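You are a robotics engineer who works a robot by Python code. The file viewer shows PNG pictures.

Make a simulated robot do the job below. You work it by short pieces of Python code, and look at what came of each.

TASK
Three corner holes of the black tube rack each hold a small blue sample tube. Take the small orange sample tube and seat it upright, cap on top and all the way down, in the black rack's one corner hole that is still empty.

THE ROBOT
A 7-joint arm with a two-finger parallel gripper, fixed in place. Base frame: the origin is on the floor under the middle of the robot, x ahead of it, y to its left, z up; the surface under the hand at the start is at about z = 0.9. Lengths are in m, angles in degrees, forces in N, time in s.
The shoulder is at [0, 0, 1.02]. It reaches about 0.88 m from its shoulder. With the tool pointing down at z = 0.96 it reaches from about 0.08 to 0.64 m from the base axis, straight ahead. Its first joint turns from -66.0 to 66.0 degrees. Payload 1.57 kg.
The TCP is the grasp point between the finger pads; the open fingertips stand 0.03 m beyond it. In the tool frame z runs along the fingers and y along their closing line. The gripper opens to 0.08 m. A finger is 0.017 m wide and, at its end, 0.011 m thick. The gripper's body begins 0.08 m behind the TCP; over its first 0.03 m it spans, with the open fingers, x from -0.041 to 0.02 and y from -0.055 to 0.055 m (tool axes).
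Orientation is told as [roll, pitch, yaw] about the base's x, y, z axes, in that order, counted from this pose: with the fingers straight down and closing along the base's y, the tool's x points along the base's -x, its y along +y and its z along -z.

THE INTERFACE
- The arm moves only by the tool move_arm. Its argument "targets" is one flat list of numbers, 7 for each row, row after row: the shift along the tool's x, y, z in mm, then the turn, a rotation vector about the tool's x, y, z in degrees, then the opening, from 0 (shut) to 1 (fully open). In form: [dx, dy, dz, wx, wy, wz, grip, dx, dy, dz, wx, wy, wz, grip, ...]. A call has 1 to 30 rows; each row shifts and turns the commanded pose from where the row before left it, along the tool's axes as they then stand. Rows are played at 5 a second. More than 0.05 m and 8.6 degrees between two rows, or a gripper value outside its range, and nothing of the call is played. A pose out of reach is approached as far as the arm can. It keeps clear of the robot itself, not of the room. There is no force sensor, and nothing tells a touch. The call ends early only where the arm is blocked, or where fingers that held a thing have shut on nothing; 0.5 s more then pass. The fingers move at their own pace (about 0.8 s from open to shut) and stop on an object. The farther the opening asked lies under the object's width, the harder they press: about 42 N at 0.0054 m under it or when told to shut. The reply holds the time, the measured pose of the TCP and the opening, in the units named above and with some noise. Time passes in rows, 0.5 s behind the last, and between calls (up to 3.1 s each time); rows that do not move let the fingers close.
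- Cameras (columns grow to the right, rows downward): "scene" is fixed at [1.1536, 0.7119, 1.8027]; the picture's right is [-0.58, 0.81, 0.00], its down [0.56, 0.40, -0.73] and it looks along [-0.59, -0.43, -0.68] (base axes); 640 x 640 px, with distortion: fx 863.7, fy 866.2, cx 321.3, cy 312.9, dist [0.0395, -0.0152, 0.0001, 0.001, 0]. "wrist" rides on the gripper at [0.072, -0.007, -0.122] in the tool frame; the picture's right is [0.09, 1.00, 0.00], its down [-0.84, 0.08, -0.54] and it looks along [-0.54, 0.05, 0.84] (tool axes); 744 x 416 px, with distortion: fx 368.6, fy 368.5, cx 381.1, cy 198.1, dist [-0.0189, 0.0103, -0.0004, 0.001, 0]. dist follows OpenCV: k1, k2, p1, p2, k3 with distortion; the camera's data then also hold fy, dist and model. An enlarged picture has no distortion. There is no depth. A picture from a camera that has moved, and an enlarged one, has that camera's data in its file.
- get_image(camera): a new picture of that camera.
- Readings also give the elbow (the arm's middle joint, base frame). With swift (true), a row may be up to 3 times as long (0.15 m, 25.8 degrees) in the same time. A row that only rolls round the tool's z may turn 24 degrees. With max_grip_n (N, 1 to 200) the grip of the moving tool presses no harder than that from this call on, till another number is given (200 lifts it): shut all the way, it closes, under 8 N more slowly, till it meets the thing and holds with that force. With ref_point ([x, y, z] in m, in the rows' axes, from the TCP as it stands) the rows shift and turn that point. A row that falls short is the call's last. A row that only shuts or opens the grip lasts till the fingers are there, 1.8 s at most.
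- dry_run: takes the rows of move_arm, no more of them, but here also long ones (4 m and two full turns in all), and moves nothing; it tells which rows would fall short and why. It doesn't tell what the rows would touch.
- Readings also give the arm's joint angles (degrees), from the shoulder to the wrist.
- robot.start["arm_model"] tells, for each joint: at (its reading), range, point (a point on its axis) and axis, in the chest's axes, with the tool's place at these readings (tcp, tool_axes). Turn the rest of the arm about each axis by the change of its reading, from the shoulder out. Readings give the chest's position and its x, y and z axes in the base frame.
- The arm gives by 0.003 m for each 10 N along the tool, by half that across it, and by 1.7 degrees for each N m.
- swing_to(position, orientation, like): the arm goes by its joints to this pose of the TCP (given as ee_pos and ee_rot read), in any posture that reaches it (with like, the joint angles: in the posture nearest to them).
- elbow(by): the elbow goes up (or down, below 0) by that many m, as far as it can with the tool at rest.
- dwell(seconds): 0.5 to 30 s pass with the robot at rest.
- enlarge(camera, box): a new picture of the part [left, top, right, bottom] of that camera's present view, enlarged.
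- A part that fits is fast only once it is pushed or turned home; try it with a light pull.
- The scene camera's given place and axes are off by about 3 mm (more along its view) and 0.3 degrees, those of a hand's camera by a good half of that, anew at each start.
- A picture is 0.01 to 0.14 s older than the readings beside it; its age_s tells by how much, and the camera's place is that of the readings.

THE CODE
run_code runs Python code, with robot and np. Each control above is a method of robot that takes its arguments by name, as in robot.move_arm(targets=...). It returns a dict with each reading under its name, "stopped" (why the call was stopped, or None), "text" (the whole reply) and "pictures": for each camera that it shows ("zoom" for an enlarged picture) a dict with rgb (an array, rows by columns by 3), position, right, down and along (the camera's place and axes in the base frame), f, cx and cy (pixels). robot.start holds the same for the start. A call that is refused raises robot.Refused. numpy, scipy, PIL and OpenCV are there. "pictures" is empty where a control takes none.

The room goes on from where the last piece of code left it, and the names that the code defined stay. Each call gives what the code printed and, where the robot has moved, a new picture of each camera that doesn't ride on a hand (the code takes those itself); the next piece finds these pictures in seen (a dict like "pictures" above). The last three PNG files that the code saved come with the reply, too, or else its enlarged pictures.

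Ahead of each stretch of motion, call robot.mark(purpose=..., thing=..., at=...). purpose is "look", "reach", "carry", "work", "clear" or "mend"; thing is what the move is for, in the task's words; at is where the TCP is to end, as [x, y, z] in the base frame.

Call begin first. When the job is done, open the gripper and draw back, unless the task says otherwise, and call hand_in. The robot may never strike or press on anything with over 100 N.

Request:
begin()

```text
The code runs in /workdir/runs/start0.
t: 0.0
ee_pos: [0.3681, -0.0127, 1.1575]
ee_rot: [0.0, 0.0, 0.0]
opening: 0.0799
joint angles: [2.0, 4.1, 6.7, 85.1, 0.0, 84.0, -2.0]
elbow: [0.0755, -0.0013, 1.3824]
chest position: [0.0003, 0.0001, 1.0201]
chest axes: [[1.0, 0.0, 0.0], [0.0, 1.0, 0.0], [0.0, 0.0, 1.0]]
at 0 s; pictures: scene
```

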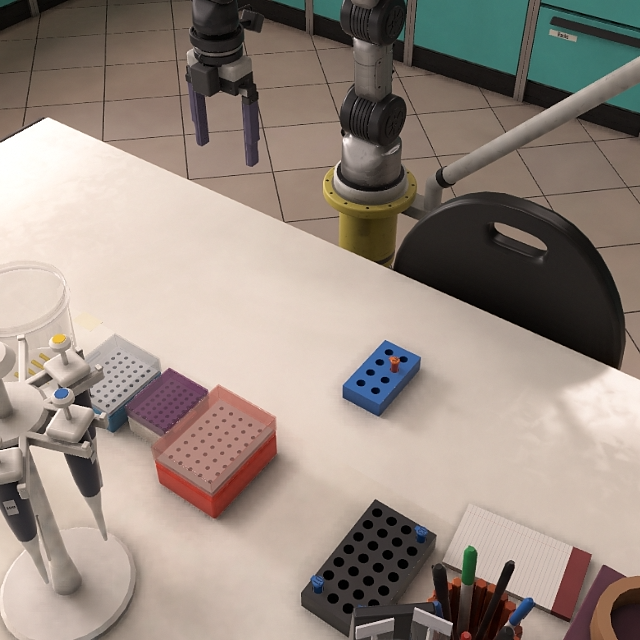

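```python
print(robot.start.keys())
print(robot.start['text'] if 'text' in robot.start else '')
print(robot.start['arm_model'])
from PIL import Image
import cv2
def save(p,n): Image.fromarray(p['rgb']).save(n)
def meta(p): return {k:v for k,v in p.items() if k!='rgb'}
sc=robot.start['pictures']['scene']; print(meta(sc))
z1=robot.enlarge(camera='scene',box=[330,320,440,430])['pictures']['zoom']; save(z1,'z1.png'); print(meta(z1), z1['rgb'].shape)
z2=robot.enlarge(camera='scene',box=[290,480,450,640])['pictures']['zoom']; save(z2,'z2.png'); print(meta(z2))
w0=robot.get_image(camera='wrist')['pictures']['wrist']; save(w0,'w0.png'); print(meta(w0))
```

```text
dict_keys(['stopped', 'text', 't', 'ee_pos', 'ee_rot', 'opening', 'joint angles', 'elbow', 'chest position', 'chest axes', 'pictures', 'arm_model'])
t: 0.0
ee_pos: [0.3681, -0.0127, 1.1575]
ee_rot: [0.0, 0.0, 0.0]
opening: 0.0799
joint angles: [2.0, 4.1, 6.7, 85.1, 0.0, 84.0, -2.0]
elbow: [0.0755, -0.0013, 1.3824]
chest position: [0.0003, 0.0001, 1.0201]
chest axes: [[1.0, 0.0, 0.0], [0.0, 1.0, 0.0], [0.0, 0.0, 1.0]]
{'at': [2.03, 4.15, 6.67, 85.13, 0.01, 84.03, -2.02], 'range': [[-64.0, 64.0], [-84.0, 118.0], [-26.0, 95.0], [2.0, 147.0], [-164.0, 164.0], [-115.0, 115.0], [-172.0, 172.0]], 'point': [[0.0, 0.0, -0.118], [0.0, 0.0, 0.0], [0.0134, -0.0005, 0.1843], [0.0762, -0.0027, 0.3604], [0.1715, -0.0061, 0.3793], [0.3678, -0.013, 0.3589], [0.3678, -0.013, 0.2929]], 'axis': [[0.0, 0.0, -1.0], [0.0354, 0.9994, 0.0], [0.0354, 0.9994, 0.0], [0.0354, 0.9994, 0.0], [0.994, -0.0352, -0.1036], [0.0354, 0.9994, 0.0002], [0.0004, 0.0002, -1.0]], 'slides': [False, False, False, False, False, False, False], 'tcp': [0.3679, -0.013, 0.1379], 'tool_axes': [[-1.0, 0.0002, -0.0004], [0.0002, 1.0, 0.0002], [0.0004, 0.0002, -1.0]]}
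{'position': array([1.1536, 0.7119, 1.8027]), 'right': array([-0.5844,  0.8115,  0.    ]), 'down': array([ 0.5552,  0.3998, -0.7293]), 'along': array([-0.5918, -0.4262, -0.6842]), 'f': 863.7, 'cx': 321.3, 'cy': 312.9, 'fy': 866.2, 'dist': array([ 0.0395, -0.0152,  0.0001,  0.001 ,  0.    ]), 'model': 'radial', 'age_s': 0.084}
{'position': array([1.1536, 0.7119, 1.8027]), 'right': array([-0.5844,  0.8115,  0.    ]), 'down': array([ 0.5552,  0.3998, -0.7293]), 'along': array([-0.5918, -0.4262, -0.6842]), 'f': 5028.2, 'cx': -50.5, 'cy': -40.3, 'age_s': 0.084} (640, 640, 3)
{'position': array([1.1536, 0.7119, 1.8027]), 'right': array([-0.5844,  0.8115,  0.    ]), 'down': array([ 0.5552,  0.3998, -0.7293]), 'along': array([-0.5918, -0.4262, -0.6842]), 'f': 3462.9, 'cx': 125.4, 'cy': -663.5, 'age_s': 0.084}
{'position': array([ 0.2977, -0.0191,  1.2797]), 'right': array([-9.250e-02,  9.957e-01,  2.000e-04]), 'down': array([0.8373, 0.0777, 0.5413]), 'along': array([ 0.5389,  0.0502, -0.8408]), 'f': 368.6, 'cx': 381.1, 'cy': 198.1, 'fy': 368.5, 'dist': array([-0.0189,  0.0103, -0.0004,  0.001 ,  0.    ]), 'model': 'radial', 'age_s': 0.043}
at 0 s; pictures: z1.png, z2.png, w0.png
```

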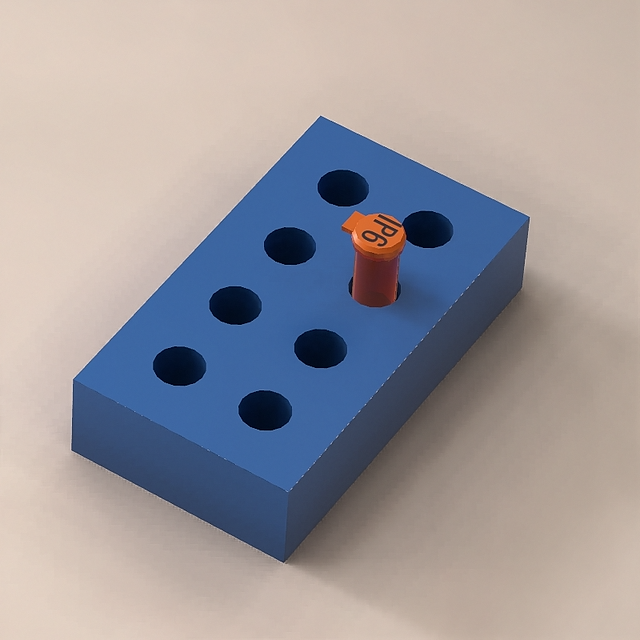

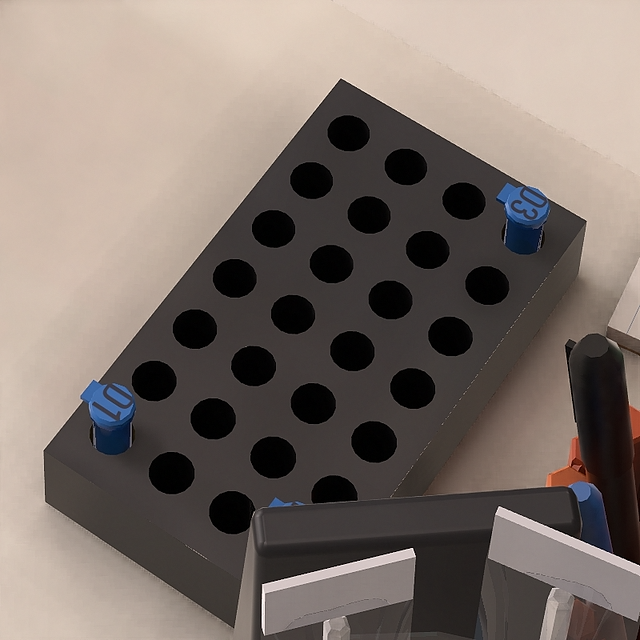

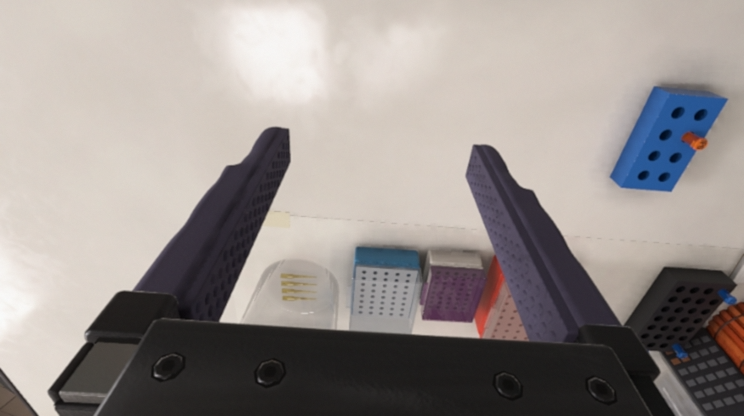

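```python
def ray(p,u,v):
    K=np.array([[p['f'],0,p['cx']],[0,p.get('fy',p['f']),p['cy']],[0,0,1.]])
    d=p.get('dist',None)
    if d is not None:
        x,y=cv2.undistortPoints(np.array([[[u,v]]],float),K,np.array(d,float))[0,0]
    else: x,y=(u-p['cx'])/p['f'],(v-p['cy'])/p['f']
    r=np.array(p['along'])+x*np.array(p['right'])+y*np.array(p['down'])
    return np.array(p['position'],float), r/np.linalg.norm(r)
def onz(p,u,v,z):
    o,r=ray(p,u,v); return o+r*(z-o[2])/r[2]
def tri(*rs):
    A=np.zeros((3,3));b=np.zeros(3)
    for o,r in rs:
        M=np.eye(3)-np.outer(r,r);A+=M;b+=M@o
    X=np.linalg.solve(A,b)
    return X,[np.linalg.norm(np.cross(X-o,r)) for o,r in rs]
def proj(p,X):
    d=np.array(X,float)-p['position']; c=np.array([d@p['right'],d@p['down'],d@p['along']])
    K=np.array([[p['f'],0,p['cx']],[0,p.get('fy',p['f']),p['cy']],[0,0,1.]])
    dist=np.array(p.get('dist',np.zeros(5)),float)
    return cv2.projectPoints(c[None],np.zeros(3),np.zeros(3),K,dist)[0][0,0]
np.set_printoptions(precision=4,suppress=True)
zw=robot.enlarge(camera='wrist',box=[600,70,744,214])['pictures']['zoom']; save(zw,'zw.png'); print(meta(zw),zw['rgb'].shape)
zw2=robot.enlarge(camera='wrist',box=[610,250,744,384])['pictures']['zoom']; save(zw2,'zw2.png'); print(meta(zw2))
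z3=robot.enlarge(camera='scene',box=[375,345,415,385])['pictures']['zoom']; save(z3,'z3.png'); print(meta(z3))
for n,(t,b) in {'L':((74,378),(72,451)),'F':((288,490),(285,562)),'R':((529,217),(522,291))}.items():
    B=onz(z1,*b,0.9); X,e=tri(ray(z1,*t),(B,np.array([0,0,1.]))); print(n,B,X,e)
for n,(t,b) in {'L':((44,452),(45,503)),'R':((586,221),(577,279))}.items():
    B=onz(z2,*b,0.9); X,e=tri(ray(z2,*t),(B,np.array([0,0,1.]))); print(n,B,X,e)
```

```text
{'position': array([ 0.2977, -0.0191,  1.2797]), 'right': array([-0.0925,  0.9957,  0.0002]), 'down': array([0.8373, 0.0777, 0.5413]), 'along': array([ 0.5389,  0.0502, -0.8408]), 'f': 1059.5, 'cx': -392.6, 'cy': 370.3, 'age_s': 0.043} (417, 744, 3)
{'position': array([ 0.2977, -0.0191,  1.2797]), 'right': array([-0.0925,  0.9957,  0.0002]), 'down': array([0.8373, 0.0777, 0.5413]), 'along': array([ 0.5389,  0.0502, -0.8408]), 'f': 1136.3, 'cx': -475.0, 'cy': -161.2, 'age_s': 0.043}
{'position': array([1.1536, 0.7119, 1.8027]), 'right': array([-0.5844,  0.8115,  0.    ]), 'down': array([ 0.5552,  0.3998, -0.7293]), 'along': array([-0.5918, -0.4262, -0.6842]), 'f': 13526.1, 'cx': -833.4, 'cy': -492.9, 'age_s': 0.084}
L [0.4943 0.2729 0.9   ] [0.4943 0.2729 0.9258] [np.float64(1.9411432137592723e-05), np.float64(1.9411432137595816e-05)]
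F [0.4934 0.3326 0.9   ] [0.4935 0.3324 0.9254] [np.float64(0.0002365378835103786), np.float64(0.00023653788351051037)]
R [0.3871 0.3329 0.9   ] [0.3872 0.3327 0.9261] [np.float64(0.0001695008424344354), np.float64(0.0001695008424346203)]
L [0.7738 0.4106 0.9   ] [0.7738 0.4107 0.9281] [np.float64(8.599532705582046e-05), np.float64(8.599532705592277e-05)]
R [0.625  0.4955 0.9   ] [0.625  0.4955 0.9308] [np.float64(7.398863184550715e-05), np.float64(7.398863184540819e-05)]
at 0 s; pictures: zw.png, zw2.png, z3.png
```

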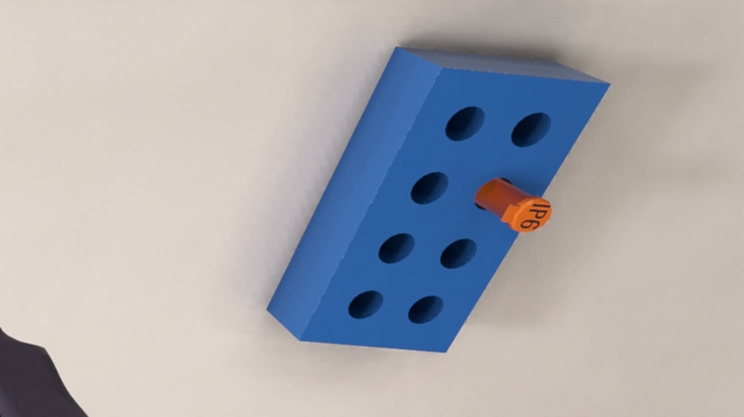

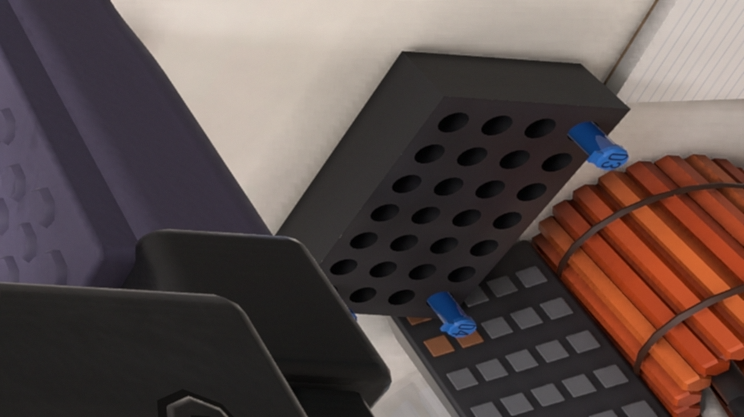

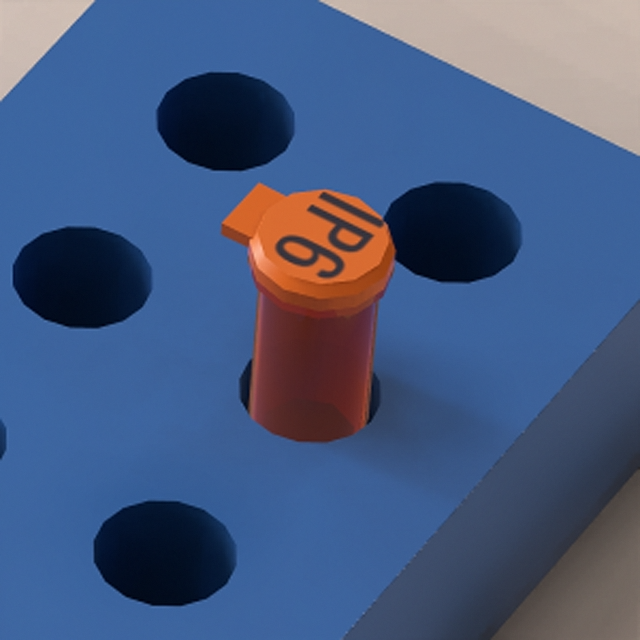

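```python
A=[(321,116),(529,217),(288,490),(74,378),(343,188),(290,246),(235,305),(179,366),(428,229),(320,348),(265,410),(379,231),(72,451)]
B=[(442,68),(610,84),(446,352),(301,341),(465,123),(429,187),(396,248),(365,304),(531,129),(458,253),(425,309),(533,215),(267,310)]
for a,b in zip(A,B):
    X,e=tri(ray(z1,*a),ray(zw,*b)); print(a,X,np.round(e,4))
print()
A=[(341,79),(586,221),(348,133),(405,166),(463,200),(311,180),(369,214),(428,249),(487,285),(273,228),(234,277),(194,328),(154,380),(171,472),(527,204)]
B=[(443,97),(629,108),(453,122),(496,125),(540,128),(429,154),(472,157),(514,159),(556,162),(406,184),(385,213),(364,240),(344,267),(363,295),(612,158)]
for a,b in zip(A,B):
    X,e=tri(ray(z2,*a),ray(zw2,*b)); print(a,X,np.round(e,4))
z4=robot.enlarge(camera='scene',box=[160,40,290,170])['pictures']['zoom']; save(z4,'z4.png')
z5=robot.enlarge(camera='scene',box=[320,440,640,640])['pictures']['zoom']; save(z5,'z5.png')
z6=robot.enlarge(camera='wrist',box=[200,90,560,290])['pictures']['zoom']; save(z6,'z6.png')
```

```text
(321, 116) [0.381  0.2716 0.9212] [0.0022 0.0022]
(529, 217) [0.3808 0.3314 0.9214] [0.0022 0.0022]
(288, 490) [0.4889 0.3317 0.9216] [0.002 0.002]
(74, 378) [0.4894 0.2721 0.9216] [0.002 0.002]
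(343, 188) [0.3988 0.2895 0.9212] [0.0023 0.0023]
(290, 246) [0.4228 0.2896 0.921 ] [0.0022 0.0022]
(235, 305) [0.4472 0.2896 0.9212] [0.0021 0.0021]
(179, 366) [0.4713 0.2897 0.9211] [0.002 0.002]
(428, 229) [0.3986 0.3137 0.9213] [0.0022 0.0022]
(320, 348) [0.447  0.3136 0.9213] [0.0021 0.0021]
(265, 410) [0.4712 0.3137 0.9213] [0.002 0.002]
(379, 231) [0.4226 0.3135 0.9408] [0.0023 0.0023]
(72, 451) [0.4898 0.2722 0.8961] [0.002 0.002]

(341, 79) [0.6213 0.4101 0.9256] [0.0013 0.0013]
(586, 221) [0.6204 0.4948 0.9253] [0.0014 0.0014]
(348, 133) [0.6358 0.4225 0.9255] [0.0016 0.0016]
(405, 166) [0.6357 0.4423 0.9256] [0.0015 0.0015]
(463, 200) [0.6355 0.4624 0.9258] [0.0016 0.0016]
(311, 180) [0.656  0.4225 0.9257] [0.0014 0.0014]
(369, 214) [0.6559 0.4426 0.9259] [0.0014 0.0014]
(428, 249) [0.6556 0.4626 0.9257] [0.0013 0.0013]
(487, 285) [0.6557 0.4826 0.9257] [0.0013 0.0013]
(273, 228) [0.6761 0.4224 0.9258] [0.0013 0.0013]
(234, 277) [0.6961 0.4225 0.926 ] [0.0014 0.0014]
(194, 328) [0.7161 0.4226 0.9257] [0.0015 0.0015]
(154, 380) [0.7362 0.4228 0.9259] [0.0013 0.0013]
(171, 472) [0.7563 0.4427 0.926 ] [0.0013 0.0013]
(527, 204) [0.6352 0.4824 0.9415] [0.0016 0.0016]
at 0 s; pictures: z4.png, z5.png, z6.png
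```

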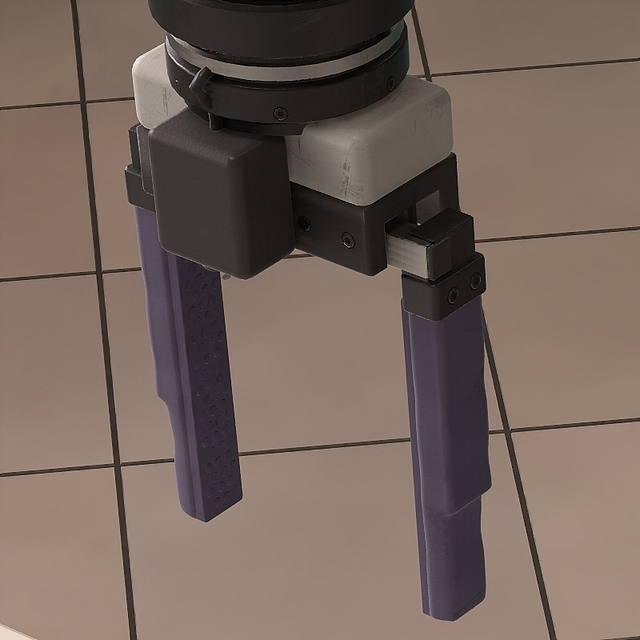

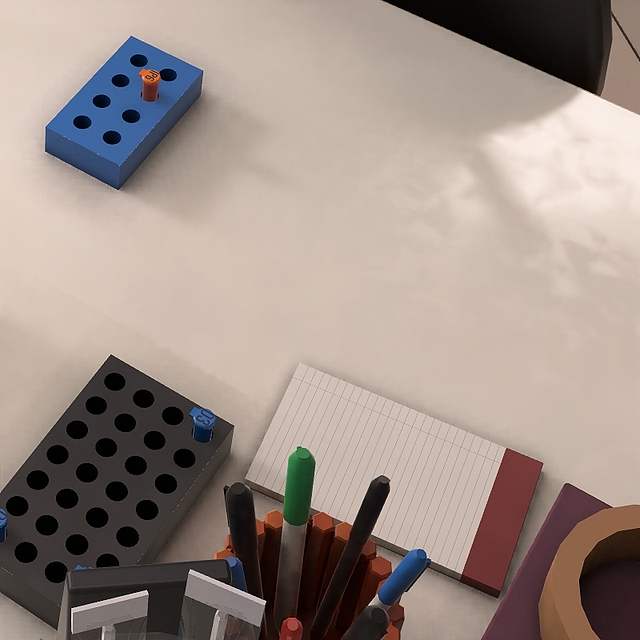

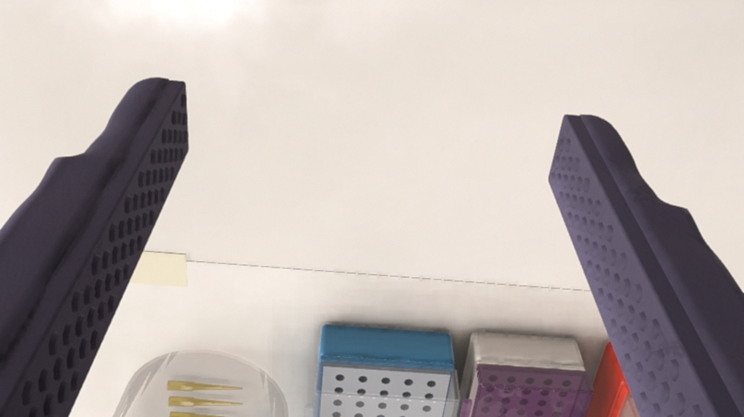

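```python
from scipy.spatial.transform import Rotation as Rot, Slerp
R0=np.diag([-1.,1,-1])
def Rm(r,p,y): return Rot.from_euler('xyz',[r,p,y],degrees=True).as_matrix()@R0
def rows_from(p,R,poses):
    out=[]
    for (p2,R2,g) in poses:
        d=R.T@(np.array(p2)-p)*1000; w=Rot.from_matrix(R.T@R2).as_rotvec(degrees=True)
        out+= [*map(float,d),*map(float,w),float(g)]; p,R=np.array(p2),R2
    return out
cp=np.array(robot.start['ee_pos']); cR=Rm(0,0,0)
G=np.array([0,0,0.0235])
cap=np.array([0.4226,0.3135,0.941]); hole=np.array([0.636,0.4225,0.942])
for th in (30,35,40,45):
  for hd in (34,50):
    Ra=Rm(0,-th,88); Rb=Rm(0,-th,hd)
    poses=[(cap-Ra@G+[0,0,0.05],Ra,.5),(cap-Ra@G,Ra,.5),(cap-Ra@G+[0,0,0.05],Ra,.5),(hole-Rb@G+[0,0,0.05],Rb,.5),(hole-Rb@G,Rb,.5)]
    print(th,hd,robot.dry_run(targets=rows_from(cp,cR,poses))['text'])
za=robot.enlarge(camera='scene',box=[360,492,440,556])['pictures']['zoom']; save(za,'za.png')
zb=robot.enlarge(camera='scene',box=[298,565,338,605])['pictures']['zoom']; save(zb,'zb.png')
for sx in (1,-1):
    for sy in (1,-1):
        X=cp+cR@np.array([sx*0.0085,sy*0.04,0.03]); print(sx,sy,proj(z6,X),proj(z4,X))
```

```text
30 34 would fall short: row 4 (row 4: the arm is stretched; short by 0.004 m and 1.0 degrees; another posture of the arm reaches the last pose)
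30 50 would fall short: row 4 (row 4: the arm is stretched; short by 0.012 m and 2.0 degrees; another posture of the arm reaches the last pose)
35 34 every row is in reach
35 50 every row is in reach
40 34 every row is in reach
40 50 every row is in reach
45 34 every row is in reach
45 50 every row is in reach
1 1 [562.1481 100.1529] [475.6008 566.074 ]
1 -1 [188.5922  67.4938] [264.2787 478.6742]
-1 1 [545.3185 169.2118] [438.0716 592.8046]
-1 -1 [191.6359 139.9681] [226.0712 503.9695]
at 0 s; pictures: scene, za.png, zb.png
```

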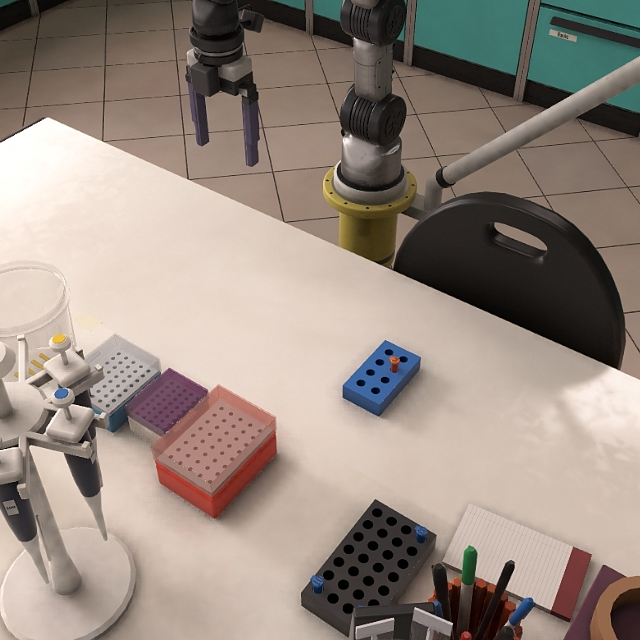

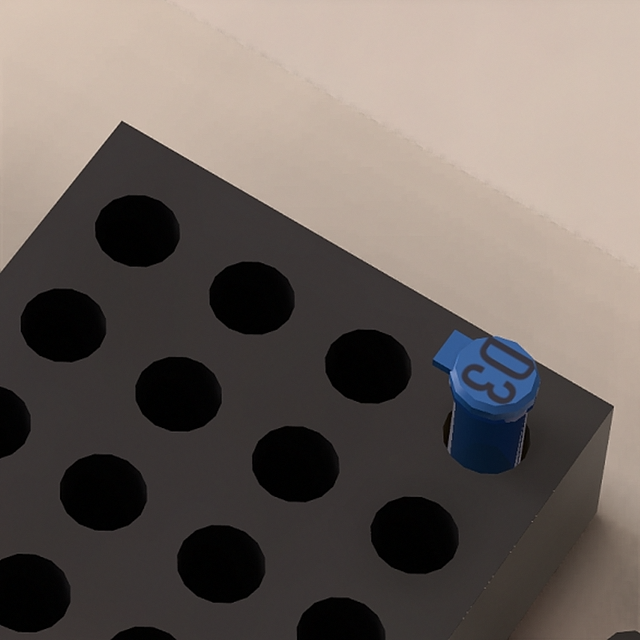

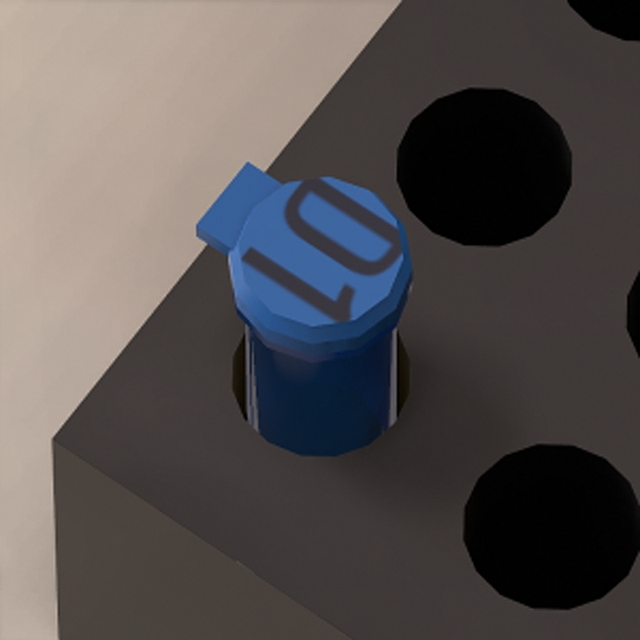

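```python
fl=robot.enlarge(camera='wrist',box=[240,115,340,171])['pictures']['zoom']; save(fl,'fl.png')
fr=robot.enlarge(camera='wrist',box=[430,132,530,188])['pictures']['zoom']; save(fr,'fr.png')
fs=robot.enlarge(camera='scene',box=[188,100,268,180])['pictures']['zoom']; save(fs,'fs.png')
print(meta(fl),meta(fr),meta(fs),sep='\n')
for i in range(3):
    r=robot.get_image(camera='wrist'); print({k:v for k,v in r.items() if k not in('pictures',)}, r['pictures']['wrist']['position'])
```

```text
{'position': array([ 0.2977, -0.0191,  1.2797]), 'right': array([-0.0925,  0.9957,  0.0002]), 'down': array([0.8373, 0.0777, 0.5413]), 'along': array([ 0.5389,  0.0502, -0.8408]), 'f': 2727.1, 'cx': 1048.5, 'cy': 617.2, 'age_s': 0.043}
{'position': array([ 0.2977, -0.0191,  1.2797]), 'right': array([-0.0925,  0.9957,  0.0002]), 'down': array([0.8373, 0.0777, 0.5413]), 'along': array([ 0.5389,  0.0502, -0.8408]), 'f': 2736.3, 'cx': -363.2, 'cy': 491.4, 'age_s': 0.043}
{'position': array([1.1536, 0.7119, 1.8027]), 'right': array([-0.5844,  0.8115,  0.    ]), 'down': array([ 0.5552,  0.3998, -0.7293]), 'along': array([-0.5918, -0.4262, -0.6842]), 'f': 6915.1, 'cx': 1065.9, 'cy': 1697.4, 'age_s': 0.084}
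{'stopped': None, 'text': 'taken', 'taken': ''} [ 0.2977 -0.0191  1.2797]
{'stopped': None, 'text': 'taken', 'taken': ''} [ 0.2977 -0.0191  1.2797]
{'stopped': None, 'text': 'taken', 'taken': ''} [ 0.2977 -0.0191  1.2797]
at 0 s; pictures: fl.png, fr.png, fs.png
```

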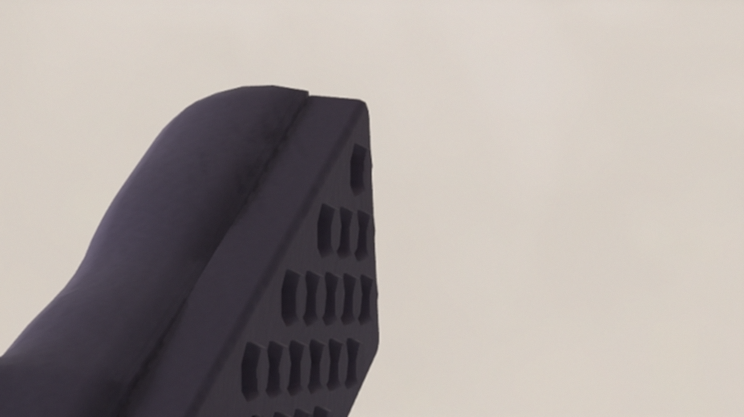

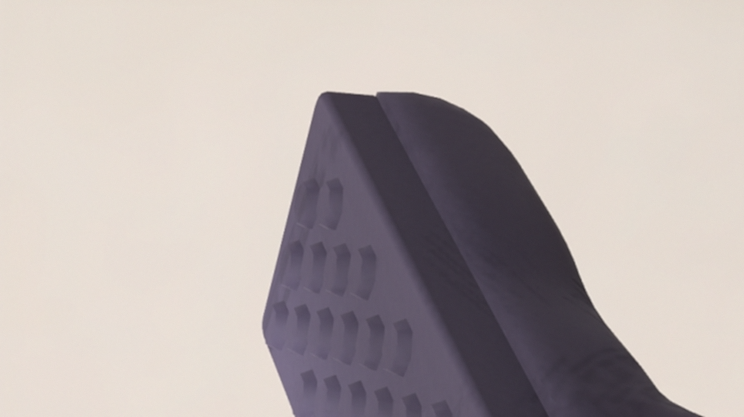

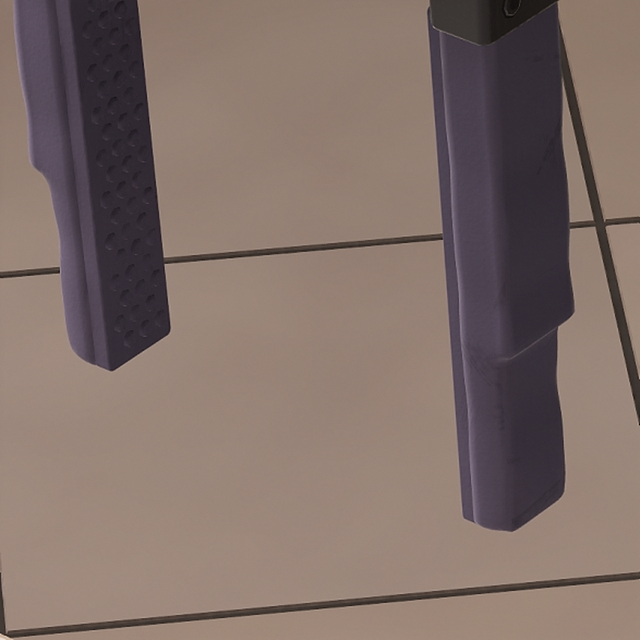

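```python
from scipy.optimize import least_squares
from scipy.ndimage import map_coordinates, gaussian_filter
def hole_c(p,uv,z,r=0.0062,iters=3,show=None):
    # refine a hole's centre: radial edge search on the rack's top plane
    g=gaussian_filter(p['rgb'].astype(float).sum(2),1.0)
    c=onz(p,*uv,z)
    for it in range(iters):
        pts=[]
        for a in np.linspace(0,2*np.pi,48,endpoint=False):
            d=np.array([np.cos(a),np.sin(a),0]); rr=np.linspace(r*0.7,r*1.3,41)
            u0=proj(p,c+d*rr[0]);u1=proj(p,c+d*rr[-1]); U=u0+(u1-u0)*np.linspace(0,1,41)[:,None]
            v=map_coordinates(g,[U[:,1],U[:,0]],order=1); dv=np.gradient(v); k=np.argmax(dv)
            w=np.clip(dv-0.5*dv[k],0,None); w[np.abs(np.arange(41)-k)>8]=0
            if w.sum()<=0: continue
            pts.append(onz(p,*((U*w[:,None]).sum(0)/w.sum()),z))
        pts=np.array(pts)
        s=least_squares(lambda q:(np.linalg.norm(pts[:,:2]-q[:2],axis=1)-q[2])*1000,[c[0],c[1],r],loss='cauchy',f_scale=0.15)
        c=np.array([s.x[0],s.x[1],z]); r=s.x[2]
    return proj(p,c),r,np.median(np.abs(s.fun))
OBS=[]  # (pic, cam, kind, idx, uv, sigma_mm, view)
def addholes(p,cam,kind,lst,z,view,sig=0.12):
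    for idx,uv in lst:
        u,r,e=hole_c(p,uv,z); print(kind,idx,np.round(u,1),round(r*1000,2),round(e,2))
        OBS.append((p,cam,kind,idx,u,sig,view))
ib=[(0,0),(1,0),(2,0),(3,0),(0,1),(2,1),(3,1)]
addholes(z1,'s','blue',zip(ib,[(343,188),(290,246),(235,305),(179,366),(428,229),(320,348),(265,410)]),0.9215,0)
addholes(zw,'w','blue',zip(ib,[(465,123),(429,187),(396,248),(365,304),(531,129),(458,253),(425,309)]),0.9235,0)
ik=[(0,0),(0,1),(0,2),(1,0),(1,1),(1,2),(1,3),(2,0),(3,0),(4,0),(5,0),(6,1),(4,3)]
addholes(z2,'s','black',zip(ik,[(348,133),(405,166),(463,200),(311,180),(369,214),(428,249),(487,285),(273,228),(234,277),(194,328),(154,380),(171,472),(373,441)]),0.926,0)
addholes(zw2,'w','black',zip(ik,[(453,122),(496,125),(540,128),(429,154),(472,157),(514,159),(556,162),(406,184),(385,213),(364,240),(344,267),(363,295),(484,247)]),0.928,0,0.2)
for p,cam,idx,uv in [(fl,'w',(1,-1),(368,100)),(fl,'w',(-1,-1),(380,348)),(fr,'w',(1,1),(320,91)),(fr,'w',(-1,1),(261,329)),(fs,'s',(-1,-1),(111,372)),(fs,'s',(1,-1),(171,334)),(fs,'s',(-1,1),(463,519))]:
    OBS.append((p,cam,'tip',idx,np.array(uv,float),0.15 if cam=='w' else 0.3,0))
OBS.append((z3,'s','cap',None,np.array([324,238.]),0.2,0))
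OBS.append((zw,'w','cap',None,np.array([533,215.]),0.4,0))
OBS.append((za,'s','bcap',(0,3),np.array([495,371.]),0.3,0))
OBS.append((zb,'s','bcap',(6,0),np.array([321,251.]),0.3,0))
VIEWS={0:(cp.copy(),cR.copy(),0.0799)}
def unpack(x):
    return dict(s=x[0:6],w=x[6:12],blue=x[12:17],black=x[17:22],tip=x[22:24],cap=x[24:27],bh=x[27],v=x[28:].reshape(-1,6))
def toolpose(P,view):
    p,R,o=VIEWS[view]; v=P['v'][view]
    return p+v[:3]/1000, Rot.from_rotvec(v[3:],degrees=True).as_matrix()@R
def corr(p,cam,P,view=0):
    q={k:v for k,v in p.items()}
    if cam=='s':
        dR=Rot.from_rotvec(P['s'][3:],degrees=True).as_matrix(); q['position']=p['position']+P['s'][:3]/1000
    else:
        tp,R,o=VIEWS[view]; v=P['v'][view] if view<len(P['v']) else np.zeros(6); dV=Rot.from_rotvec(v[3:],degrees=True).as_matrix()
        dR=dV@Rot.from_rotvec(R@P['w'][3:],degrees=True).as_matrix()
        q['position']=tp+v[:3]/1000+dV@(p['position']+R@P['w'][:3]/1000-tp)
    for k in('right','down','along'): q[k]=dR@p[k]
    return q
def rackpt(r,idx):
    a=np.radians(r[3]); i,j=idx
    return np.array([r[0]+r[4]*(i*np.cos(a)-j*np.sin(a)),r[1]+r[4]*(i*np.sin(a)+j*np.cos(a)),r[2]])/1000
def mpt(P,kind,idx,view):
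    if kind in('blue','black'): return rackpt(P[kind],idx)
    if kind=='bcap': return rackpt(P['black'],idx)+[0,0,P['bh']/1000]
    if kind=='cap': return rackpt(P['blue'],(1,1))+P['cap']/1000
    if kind=='tip':
        p,R=toolpose(P,view); return p+R@np.array([idx[0]*P['tip'][0]/1000,idx[1]*VIEWS[view][2]/2,P['tip'][1]/1000])
def res(x):
    P=unpack(x); out=[]
    for p,cam,kind,idx,uv,sig,view in OBS:
        q=corr(p,cam,P,view); X=mpt(P,kind,idx,view)
        out+=list((proj(q,X)-uv)/q['f']*((X-q['position'])@q['along'])*1000/sig)
    out+=list(P['s']/[3,3,3,.3,.3,.3])+list(P['w']/[1.7,1.7,1.7,.2,.2,.2])+list(P['cap'][:2]/0.5)+[(P['tip'][0]-8.5)/.3,(P['tip'][1]-30)/2]
    out+=list((P['v']/[.3,.3,.3,.05,.05,.05]).ravel())
    return np.array(out)
x=np.r_[np.zeros(12),398.7,289.6,923,0,24,635.8,422.5,928,0,20,8.5,29,0,0,19.5,16,np.zeros(6)]
def solve():
    global x,P
    x=np.r_[x,np.zeros(28+6*len(VIEWS)-len(x))]
    s=least_squares(res,x,loss='soft_l1',f_scale=2); x=s.x; P=unpack(x)
    sd=unpack(np.sqrt(np.diag(np.linalg.inv(s.jac.T@s.jac))))
    for k in P: print(k,np.round(P[k],2),'+-',np.round(sd[k],2) if k!='v' else '')
    print('rms',np.sqrt(np.mean(s.fun**2))); return s
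s=solve()
for pic,uv in[(z1,(72,451)),(z1,(285,562)),(z2,(45,503)),(z2,(577,279))]:
    print(onz(corr(pic,'s',P),*uv,0.9))
for pic,uv,z in[(z1,(74,378),P['blue'][2]),(z1,(288,490),P['blue'][2]),(z2,(44,452),P['black'][2]),(z2,(586,221),P['black'][2])]:
    print(onz(corr(pic,'s',P),*uv,z/1000))
```

```text
blue (0, 0) [342.7 187.7] 6.25 0.03
blue (1, 0) [289.5 245.7] 6.25 0.03
blue (2, 0) [234.9 305. ] 6.25 0.03
blue (3, 0) [179.  365.7] 6.25 0.03
blue (0, 1) [427. 229.] 6.23 0.03
blue (2, 1) [320.1 348.2] 6.25 0.03
blue (3, 1) [264.8 410. ] 6.25 0.03
blue (0, 0) [464.6 123.4] 6.18 0.03
blue (1, 0) [429.2 187.9] 6.18 0.03
blue (2, 0) [396.1 248.1] 6.17 0.03
blue (3, 0) [365.2 304.4] 6.16 0.03
blue (0, 1) [530.5 129.6] 6.19 0.03
blue (2, 1) [458.  253.4] 6.17 0.02
blue (3, 1) [425.2 309.4] 6.16 0.03
black (0, 0) [348.1 132.8] 6.24 0.02
black (0, 1) [405.3 166.4] 6.24 0.02
black (0, 2) [463.5 200.6] 6.24 0.03
black (1, 0) [311. 180.] 6.24 0.02
black (1, 1) [368.6 214.4] 6.24 0.02
black (1, 2) [427.2 249.4] 6.24 0.02
black (1, 3) [486.7 285. ] 6.25 0.02
black (2, 0) [273.1 228.4] 6.24 0.02
black (3, 0) [234.2 277.8] 6.25 0.03
black (4, 0) [194.4 328.5] 6.24 0.03
black (5, 0) [153.6 380.4] 6.25 0.02
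black (6, 1) [171.2 472.5] 6.25 0.02
black (4, 3) [373.6 441.4] 6.24 0.02
black (0, 0) [453.  122.3] 6.13 0.04
black (0, 1) [496.5 125.2] 6.13 0.05
black (0, 2) [539.8 128.2] 6.14 0.03
black (1, 0) [429.2 153.7] 6.13 0.04
black (1, 1) [471.8 156.5] 6.12 0.04
black (1, 2) [514.3 159.3] 6.15 0.04
black (1, 3) [556.5 162.1] 6.12 0.04
black (2, 0) [406.4 183.8] 6.13 0.04
black (3, 0) [384.6 212.6] 6.14 0.05
black (4, 0) [363.4 240.3] 6.1 0.04
black (5, 0) [343.3 266.9] 6.1 0.05
black (6, 1) [362.6 294.8] 6.1 0.06
black (4, 3) [483.7 247.8] 6.11 0.04
s [-10.72  -2.87  -3.16  -0.29   0.04  -0.15] +- [2.74 2.68 2.49 0.09 0.08 0.1 ]
w [ 1.29 -0.42  0.74 -0.13 -0.01 -0.01] +- [0.24 0.32 1.4  0.09 0.07 0.09]
blue [394.48 286.48 927.59   0.01  23.84] +- [0.71 0.9  1.76 0.12 0.07]
black [628.97 417.96 931.13   0.01  19.88] +- [1.28 1.26 1.83 0.11 0.06]
tip [ 8.08 27.28] +- [0.08 1.42]
cap [-0.3   0.13 19.08] +- [0.25 0.2  0.31]
bh 16.39 +- 0.41
v [[ 0.05  0.03  0.03  0.01 -0.   -0.  ]] +- 
rms 0.5498445851827352
[0.4821 0.2675 0.9   ]
[0.4816 0.3273 0.9   ]
[0.7622 0.4047 0.9   ]
[0.614 0.49  0.9  ]
[0.4834 0.2686 0.9276]
[0.4835 0.328  0.9276]
[0.7635 0.406  0.9311]
[0.6143 0.4901 0.9311]
at 0 s; pictures: none, as the robot has not moved
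```

```python
cg=1.0
def ease(t): return t*t*(3-2*t)
def bez(ps,t):
    ps=[np.array(p,float) for p in ps]
    while len(ps)>1: ps=[a+(b-a)*t for a,b in zip(ps,ps[1:])]
    return ps[0]
def path(ctrl,R1,g1,n,p0=None,Ra=None,g0=None):
    # path of the grasp point G through bezier controls
    Ra=cR if Ra is None else Ra; p0=cp+cR@G if p0 is None else p0; g0=cg if g0 is None else g0
    sl=Slerp([0,1],Rot.from_matrix([Ra,R1])); out=[]
    for i in range(1,n+1):
        t=ease(i/n); R=sl(t).as_matrix(); out.append((bez([p0]+list(ctrl),t)-R@G,R,g0+(g1-g0)*t))
    return out
def go(poses,**kw):
    global cp,cR,cg,last
    last=robot.move_arm(targets=rows_from(cp,cR,poses),**kw)
    cp,cR,cg=np.array(poses[-1][0]),poses[-1][1],poses[-1][2]
    print(last['text']); print('stopped',last['stopped'],'cmd',cp,'err mm',(np.array(last['ee_pos'])-cp)*1000)
    return last
Ra=Rm(0,-40,88)
cap=np.array([0.4185,0.3108,0.944])
pre=cap-Ra[:,2]*0.04
poses=path([pre-Ra[:,2]*0.08,pre],Ra,0.4,20)
print(robot.dry_run(targets=rows_from(cp,cR,poses))['text'])
robot.mark(purpose='reach',thing='small orange sample tube',at=[float(v) for v in cap-Ra@G])
go(poses)
print(last['pictures'].keys())
w1=robot.get_image(camera='wrist')['pictures']['wrist']; save(w1,'w1.png'); print(meta(w1))
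Rr=Rm(*last['ee_rot']); print(Rr.T@(w1['position']-last['ee_pos']))
```

```text
every row is in reach
t: 4.5
ee_pos: [0.416, 0.2692, 0.9934]
ee_rot: [-0.2, -39.8, 87.8]
opening: 0.0331
joint angles: [-17.4, 12.2, 29.7, 86.1, 51.9, 49.9, -104.5]
elbow: [0.174, 0.057, 1.3206]
joints allow a turn about the tool's z of: [280.0, -70.0]
chest position: [0.0003, 0.0001, 1.0201]
chest axes: [[1.0, 0.0, 0.0], [0.0, 1.0, 0.0], [0.0, 0.0, 1.0]]
stopped None cmd [0.4171 0.27   0.9926] err mm [-1.0755 -0.8079  0.7562]
dict_keys([])
{'position': array([0.4188, 0.1358, 1.0396]), 'right': array([-0.9977, -0.0311, -0.0606]), 'down': array([-0.0671,  0.2981,  0.9522]), 'along': array([-0.0115,  0.9541, -0.2996]), 'f': 368.6, 'cx': 381.1, 'cy': 198.1, 'fy': 368.5, 'dist': array([-0.0189,  0.0103, -0.0004,  0.001 ,  0.    ]), 'model': 'radial', 'age_s': 0.042}
[ 0.0728 -0.0083 -0.1207]
at 4 s; pictures: scene, w1.png
```

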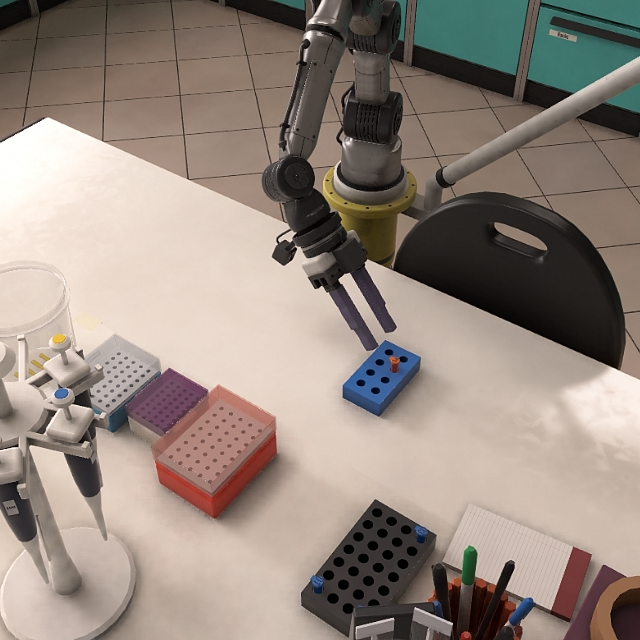

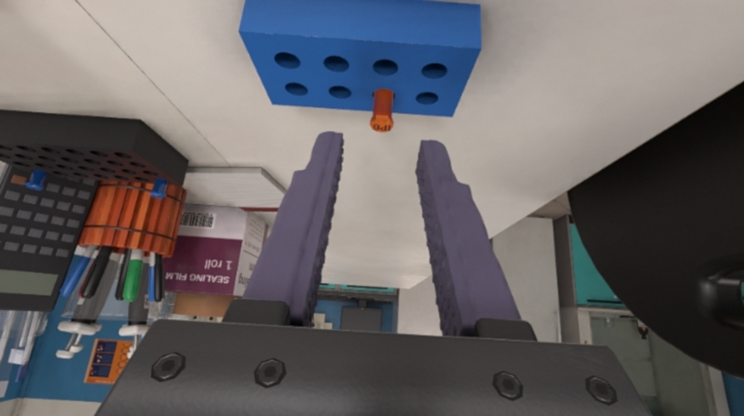

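```python
AM=robot.start['arm_model']
def fk(q):
    p=np.array(AM['tcp'],float); R=np.array(AM['tool_axes'],float).T
    for i in range(6,-1,-1):
        ax=np.array(AM['axis'][i],float); ax/=np.linalg.norm(ax)
        Q=Rot.from_rotvec(ax*(q[i]-AM['at'][i]),degrees=True).as_matrix(); o=np.array(AM['point'][i])
        p=o+Q@(p-o); R=Q@R
    return p+np.array(robot.start['chest position']),R
def eul(R): return Rot.from_matrix(R@R0).as_euler('xyz',degrees=True)
p,R=fk(last['joint angles']); print(p,eul(R))
def C(p): return np.array([p['right'],p['down'],p['along']]).T
print('tool rot by camera',eul(C(w1)@C(w0).T@R0))
a1=robot.enlarge(camera='wrist',box=[235,20,485,160])['pictures']['zoom']; save(a1,'a1.png'); print(meta(a1))
a2=robot.enlarge(camera='wrist',box=[305,85,465,185])['pictures']['zoom']; save(a2,'a2.png'); print(meta(a2))
a3=robot.enlarge(camera='scene',box=[345,305,425,385])['pictures']['zoom']; save(a3,'a3.png'); print(meta(a3))
```

```text
[0.4169 0.2701 0.9932] [ -0.1911 -39.7851  87.8736]
tool rot by camera [ -0.105  -39.8948  87.7675]
{'position': array([0.4188, 0.1358, 1.0396]), 'right': array([-0.9977, -0.0311, -0.0606]), 'down': array([-0.0671,  0.2981,  0.9522]), 'along': array([-0.0115,  0.9541, -0.2996]), 'f': 1088.9, 'cx': 435.3, 'cy': 529.4, 'age_s': 0.042}
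{'position': array([0.4188, 0.1358, 1.0396]), 'right': array([-0.9977, -0.0311, -0.0606]), 'down': array([-0.0671,  0.2981,  0.9522]), 'along': array([-0.0115,  0.9541, -0.2996]), 'f': 1532.0, 'cx': 355.9, 'cy': 471.3, 'age_s': 0.042}
{'position': array([1.1536, 0.7119, 1.8027]), 'right': array([-0.5844,  0.8115,  0.    ]), 'down': array([ 0.5552,  0.3998, -0.7293]), 'along': array([-0.5918, -0.4262, -0.6842]), 'f': 6915.1, 'cx': -189.9, 'cy': 63.7, 'age_s': 0.116}
at 4 s; pictures: a1.png, a2.png, a3.png
```

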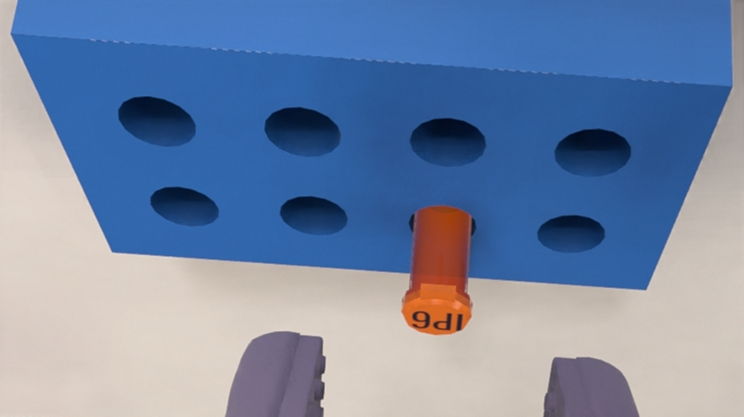

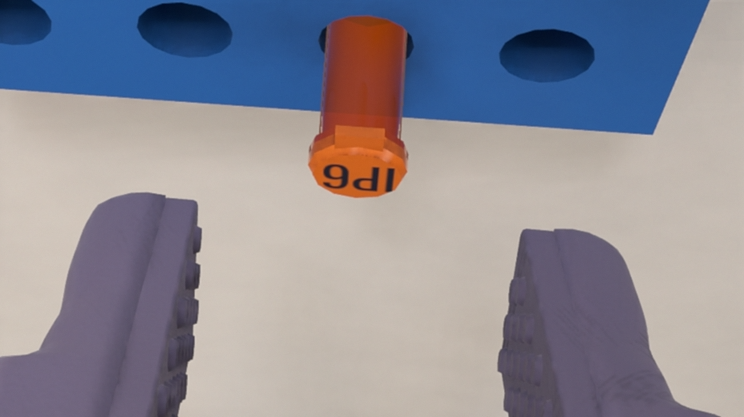

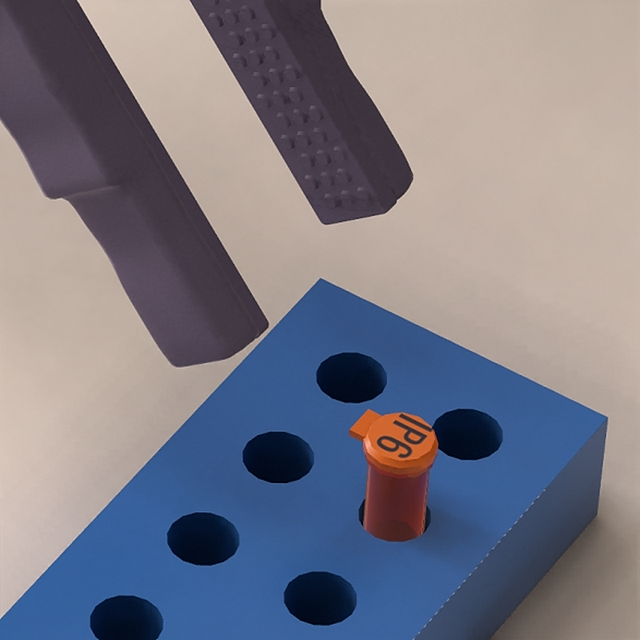

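```python
Mp=np.array([0.072,-0.007,-0.122]); MR=Rot.from_matrix(R0.T@C(w0)).as_matrix()
def corr(p,cam,P,view=0):
    q={k:v for k,v in p.items()}
    if cam=='s':
        dR=Rot.from_rotvec(P['s'][3:],degrees=True).as_matrix(); q['position']=p['position']+P['s'][:3]/1000
        for k in('right','down','along'): q[k]=dR@p[k]
    else:
        tp,R=toolpose(P,view) if view<len(P['v']) else VIEWS[view][:2]
        q['position']=tp+R@(Mp+P['w'][:3]/1000); Cq=R@Rot.from_rotvec(P['w'][3:],degrees=True).as_matrix()@MR
        q['right'],q['down'],q['along']=Cq.T
    return q
def addview(i,rd,w):
    pf,Rf=fk(rd['joint angles']); Rc=Rot.from_matrix(C(w)@MR.T).as_matrix(); Re=Rm(*rd['ee_rot'])
    R=Rot.from_matrix([Rf,Rc,Re]).mean().as_matrix(); pc=w['position']-R@Mp
    print('fk',pf,'ee',rd['ee_pos'],'cam',pc,'cmd',cp, eul(R))
    VIEWS[i]=((pf+np.array(rd['ee_pos'])+pc)/3,R,rd['opening'])
addview(1,last,w1)
def res(x):
    P=unpack(x); out=[]
    for p,cam,kind,idx,uv,sig,view in OBS:
        q=corr(p,cam,P,view); X=mpt(P,kind,idx,view)
        out+=list((proj(q,X)-uv)/q['f']*((X-q['position'])@q['along'])*1000/sig)
    out+=list(P['s']/[4,4,4,.3,.3,.3])+list(P['w']/[1.7,1.7,1.7,.2,.2,.2])+list(P['cap'][:2]/0.5)+[(P['tip'][0]-8.5)/.3,(P['tip'][1]-30)/2]
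    out+=list((P['v']/[.7,.7,.7,.12,.12,.12]).ravel())
    return np.array(out)
addholes(corr(a1,'w',P,1),'w','blue',zip(ib,[(592,152),(448,141),(302,131),(156,121),(571,233),(313,215),(184,206)]),0.926,1)
addholes(corr(a3,'s',P),'s','blue',zip([(0,0),(1,0),(2,0),(2,1)],[(351,377),(278,457),(202,538),(320,598)]),0.926,1)
for p,cam,idx,uv in [(a2,'w',(1,-1),(198,200)),(a2,'w',(1,1),(522,229)),(a3,'s',(1,1),(325,225)),(a3,'s',(-1,1),(386,212)),(a3,'s',(-1,-1),(270,326))]:
    OBS.append((p,cam,'tip',idx,np.array(uv,float),0.3,1))
OBS.append((a2,'w','cap',None,np.array([358,172.]),0.2,1))
s=solve()
for o,r in zip(OBS,s.fun[:2*len(OBS)].reshape(-1,2)):
    if o[2] in('tip','cap'): print(o[1],o[2],o[3],o[6],r*o[5])
capE=mpt(P,'cap',None,1); tp,tR=toolpose(P,1); print(capE, tR.T@(capE-tp), tp-cp, eul(tR))
```

```text
fk [0.4169 0.2701 0.9932] ee [0.416, 0.2692, 0.9934] cam [0.4172 0.2694 0.992 ] cmd [0.4171 0.27   0.9926] [ -0.1654 -39.8266  87.8137]
blue (0, 0) [592.2 153.3] 6.14 0.03
blue (1, 0) [447.4 142.8] 6.13 0.03
blue (2, 0) [302.3 132.4] 6.13 0.03
blue (3, 0) [156.8 121.9] 6.13 0.03
blue (0, 1) [570.5 234.2] 6.13 0.03
blue (2, 1) [313.4 215.9] 6.12 0.03
blue (3, 1) [184.3 206.7] 6.11 0.03
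blue (0, 0) [351.  377.3] 6.24 0.03
blue (1, 0) [277.8 457. ] 6.23 0.03
blue (2, 0) [202.8 538.6] 6.24 0.03
blue (2, 1) [319.9 598. ] 6.24 0.03
s [-15.72  -9.52  -9.22  -0.23   0.09  -0.21] +- [2.15 2.59 2.62 0.1  0.09 0.11]
w [-0.26  0.67 -0.29  0.04  0.01  0.03] +- [0.31 0.35 1.2  0.1  0.1  0.09]
blue [394.29 285.03 929.1   -0.11  23.64] +- [0.58 0.91 1.45 0.13 0.05]
black [627.19 415.06 932.47  -0.04  19.73] +- [0.88 1.2  1.48 0.12 0.05]
tip [ 8.07 26.74] +- [0.07 1.24]
cap [-0.18  0.05 18.78] +- [0.15 0.18 0.19]
bh 16.26 +- 0.41
v [[ 0.29  0.98 -0.92  0.06 -0.01 -0.03]
 [-0.07 -0.68  1.31 -0.01  0.01 -0.07]] +- 
rms 12.076593192473663
w tip (1, -1) 0 [0.1504 0.0485]
w tip (-1, -1) 0 [0.1028 0.0539]
w tip (1, 1) 0 [-0.1369 -0.0215]
w tip (-1, 1) 0 [-0.1126 -0.0759]
s tip (-1, -1) 0 [0.171  0.1512]
s tip (1, -1) 0 [ 0.1575 -0.1745]
s tip (-1, 1) 0 [-0.2721 -0.2389]
s cap None 0 [0.0088 0.0245]
w cap None 0 [-0.2343  0.1035]
w tip (1, -1) 1 [0.4326 0.0833]
w tip (1, 1) 1 [-0.4394 -0.1034]
s tip (1, 1) 1 [-0.598   0.1256]
s tip (-1, 1) 1 [-0.1929  0.2162]
s tip (-1, -1) 1 [ 0.3337 -0.5324]
w cap None 1 [0.0327 0.0555]
[0.4178 0.3087 0.9479] [-0.0009  0.0006  0.061 ] [-0.0004 -0.0011  0.0015] [ -0.1584 -39.8123  87.7396]
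at 4 s; pictures: none, as the robot has not moved
```

```python
for o,r in zip(OBS,s.fun[:2*len(OBS)].reshape(-1,2)):
    print(o[1],o[2],o[3],o[6],np.round(r*o[5],2))
```

```text
s blue (0, 0) 0 [ 0.23 -0.12]
s blue (1, 0) 0 [ 0.2  -0.14]
s blue (2, 0) 0 [ 0.18 -0.16]
s blue (3, 0) 0 [ 0.17 -0.18]
s blue (0, 1) 0 [ 0.15 -0.13]
s blue (2, 1) 0 [ 0.13 -0.17]
s blue (3, 1) 0 [ 0.12 -0.2 ]
w blue (0, 0) 0 [0.03 0.02]
w blue (1, 0) 0 [ 0.03 -0.01]
w blue (2, 0) 0 [ 0.03 -0.03]
w blue (3, 0) 0 [ 0.02 -0.03]
w blue (0, 1) 0 [-0.    0.04]
w blue (2, 1) 0 [-0.02 -0.  ]
w blue (3, 1) 0 [-0.02 -0.02]
s black (0, 0) 0 [0.03 0.02]
s black (0, 1) 0 [0.02 0.01]
s black (0, 2) 0 [ 0.02 -0.01]
s black (1, 0) 0 [0.03 0.01]
s black (1, 1) 0 [0.02 0.  ]
s black (1, 2) 0 [ 0.   -0.01]
s black (1, 3) 0 [-0.01 -0.02]
s black (2, 0) 0 [0.02 0.01]
s black (3, 0) 0 [0.01 0.01]
s black (4, 0) 0 [0.01 0.01]
s black (5, 0) 0 [0.   0.01]
s black (6, 1) 0 [-0.02 -0.01]
s black (4, 3) 0 [-0.04 -0.03]
w black (0, 0) 0 [-0.03 -0.01]
w black (0, 1) 0 [-0.03 -0.03]
w black (0, 2) 0 [-0.02 -0.04]
w black (1, 0) 0 [-0.03 -0.01]
w black (1, 1) 0 [0. 0.]
w black (1, 2) 0 [-0.02 -0.03]
w black (1, 3) 0 [-0.   -0.03]
w black (2, 0) 0 [-0.02  0.  ]
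w black (3, 0) 0 [-0.03  0.02]
w black (4, 0) 0 [0.03 0.05]
w black (5, 0) 0 [0.02 0.07]
w black (6, 1) 0 [0.04 0.06]
w black (4, 3) 0 [-0.01  0.01]
w tip (1, -1) 0 [0.15 0.05]
w tip (-1, -1) 0 [0.1  0.05]
w tip (1, 1) 0 [-0.14 -0.02]
w tip (-1, 1) 0 [-0.11 -0.08]
s tip (-1, -1) 0 [0.17 0.15]
s tip (1, -1) 0 [ 0.16 -0.17]
s tip (-1, 1) 0 [-0.27 -0.24]
s cap None 0 [0.01 0.02]
w cap None 0 [-0.23  0.1 ]
s bcap (0, 3) 0 [-0.12 -0.05]
s bcap (6, 0) 0 [-0.2   0.04]
w blue (0, 0) 1 [ 0.09 -0.02]
w blue (1, 0) 1 [ 0.04 -0.01]
w blue (2, 0) 1 [-0.02 -0.02]
w blue (3, 0) 1 [-0.1  -0.03]
w blue (0, 1) 1 [0.08 0.03]
w blue (2, 1) 1 [-0.03  0.02]
w blue (3, 1) 1 [-0.08  0.02]
s blue (0, 0) 1 [-1.98  8.9 ]
s blue (1, 0) 1 [-2.05  9.02]
s blue (2, 0) 1 [-2.13  9.13]
s blue (2, 1) 1 [-1.97  9.09]
w tip (1, -1) 1 [0.43 0.08]
w tip (1, 1) 1 [-0.44 -0.1 ]
s tip (1, 1) 1 [-0.6   0.13]
s tip (-1, 1) 1 [-0.19  0.22]
s tip (-1, -1) 1 [ 0.33 -0.53]
w cap None 1 [0.03 0.06]
at 4 s; pictures: none, as the robot has not moved
```

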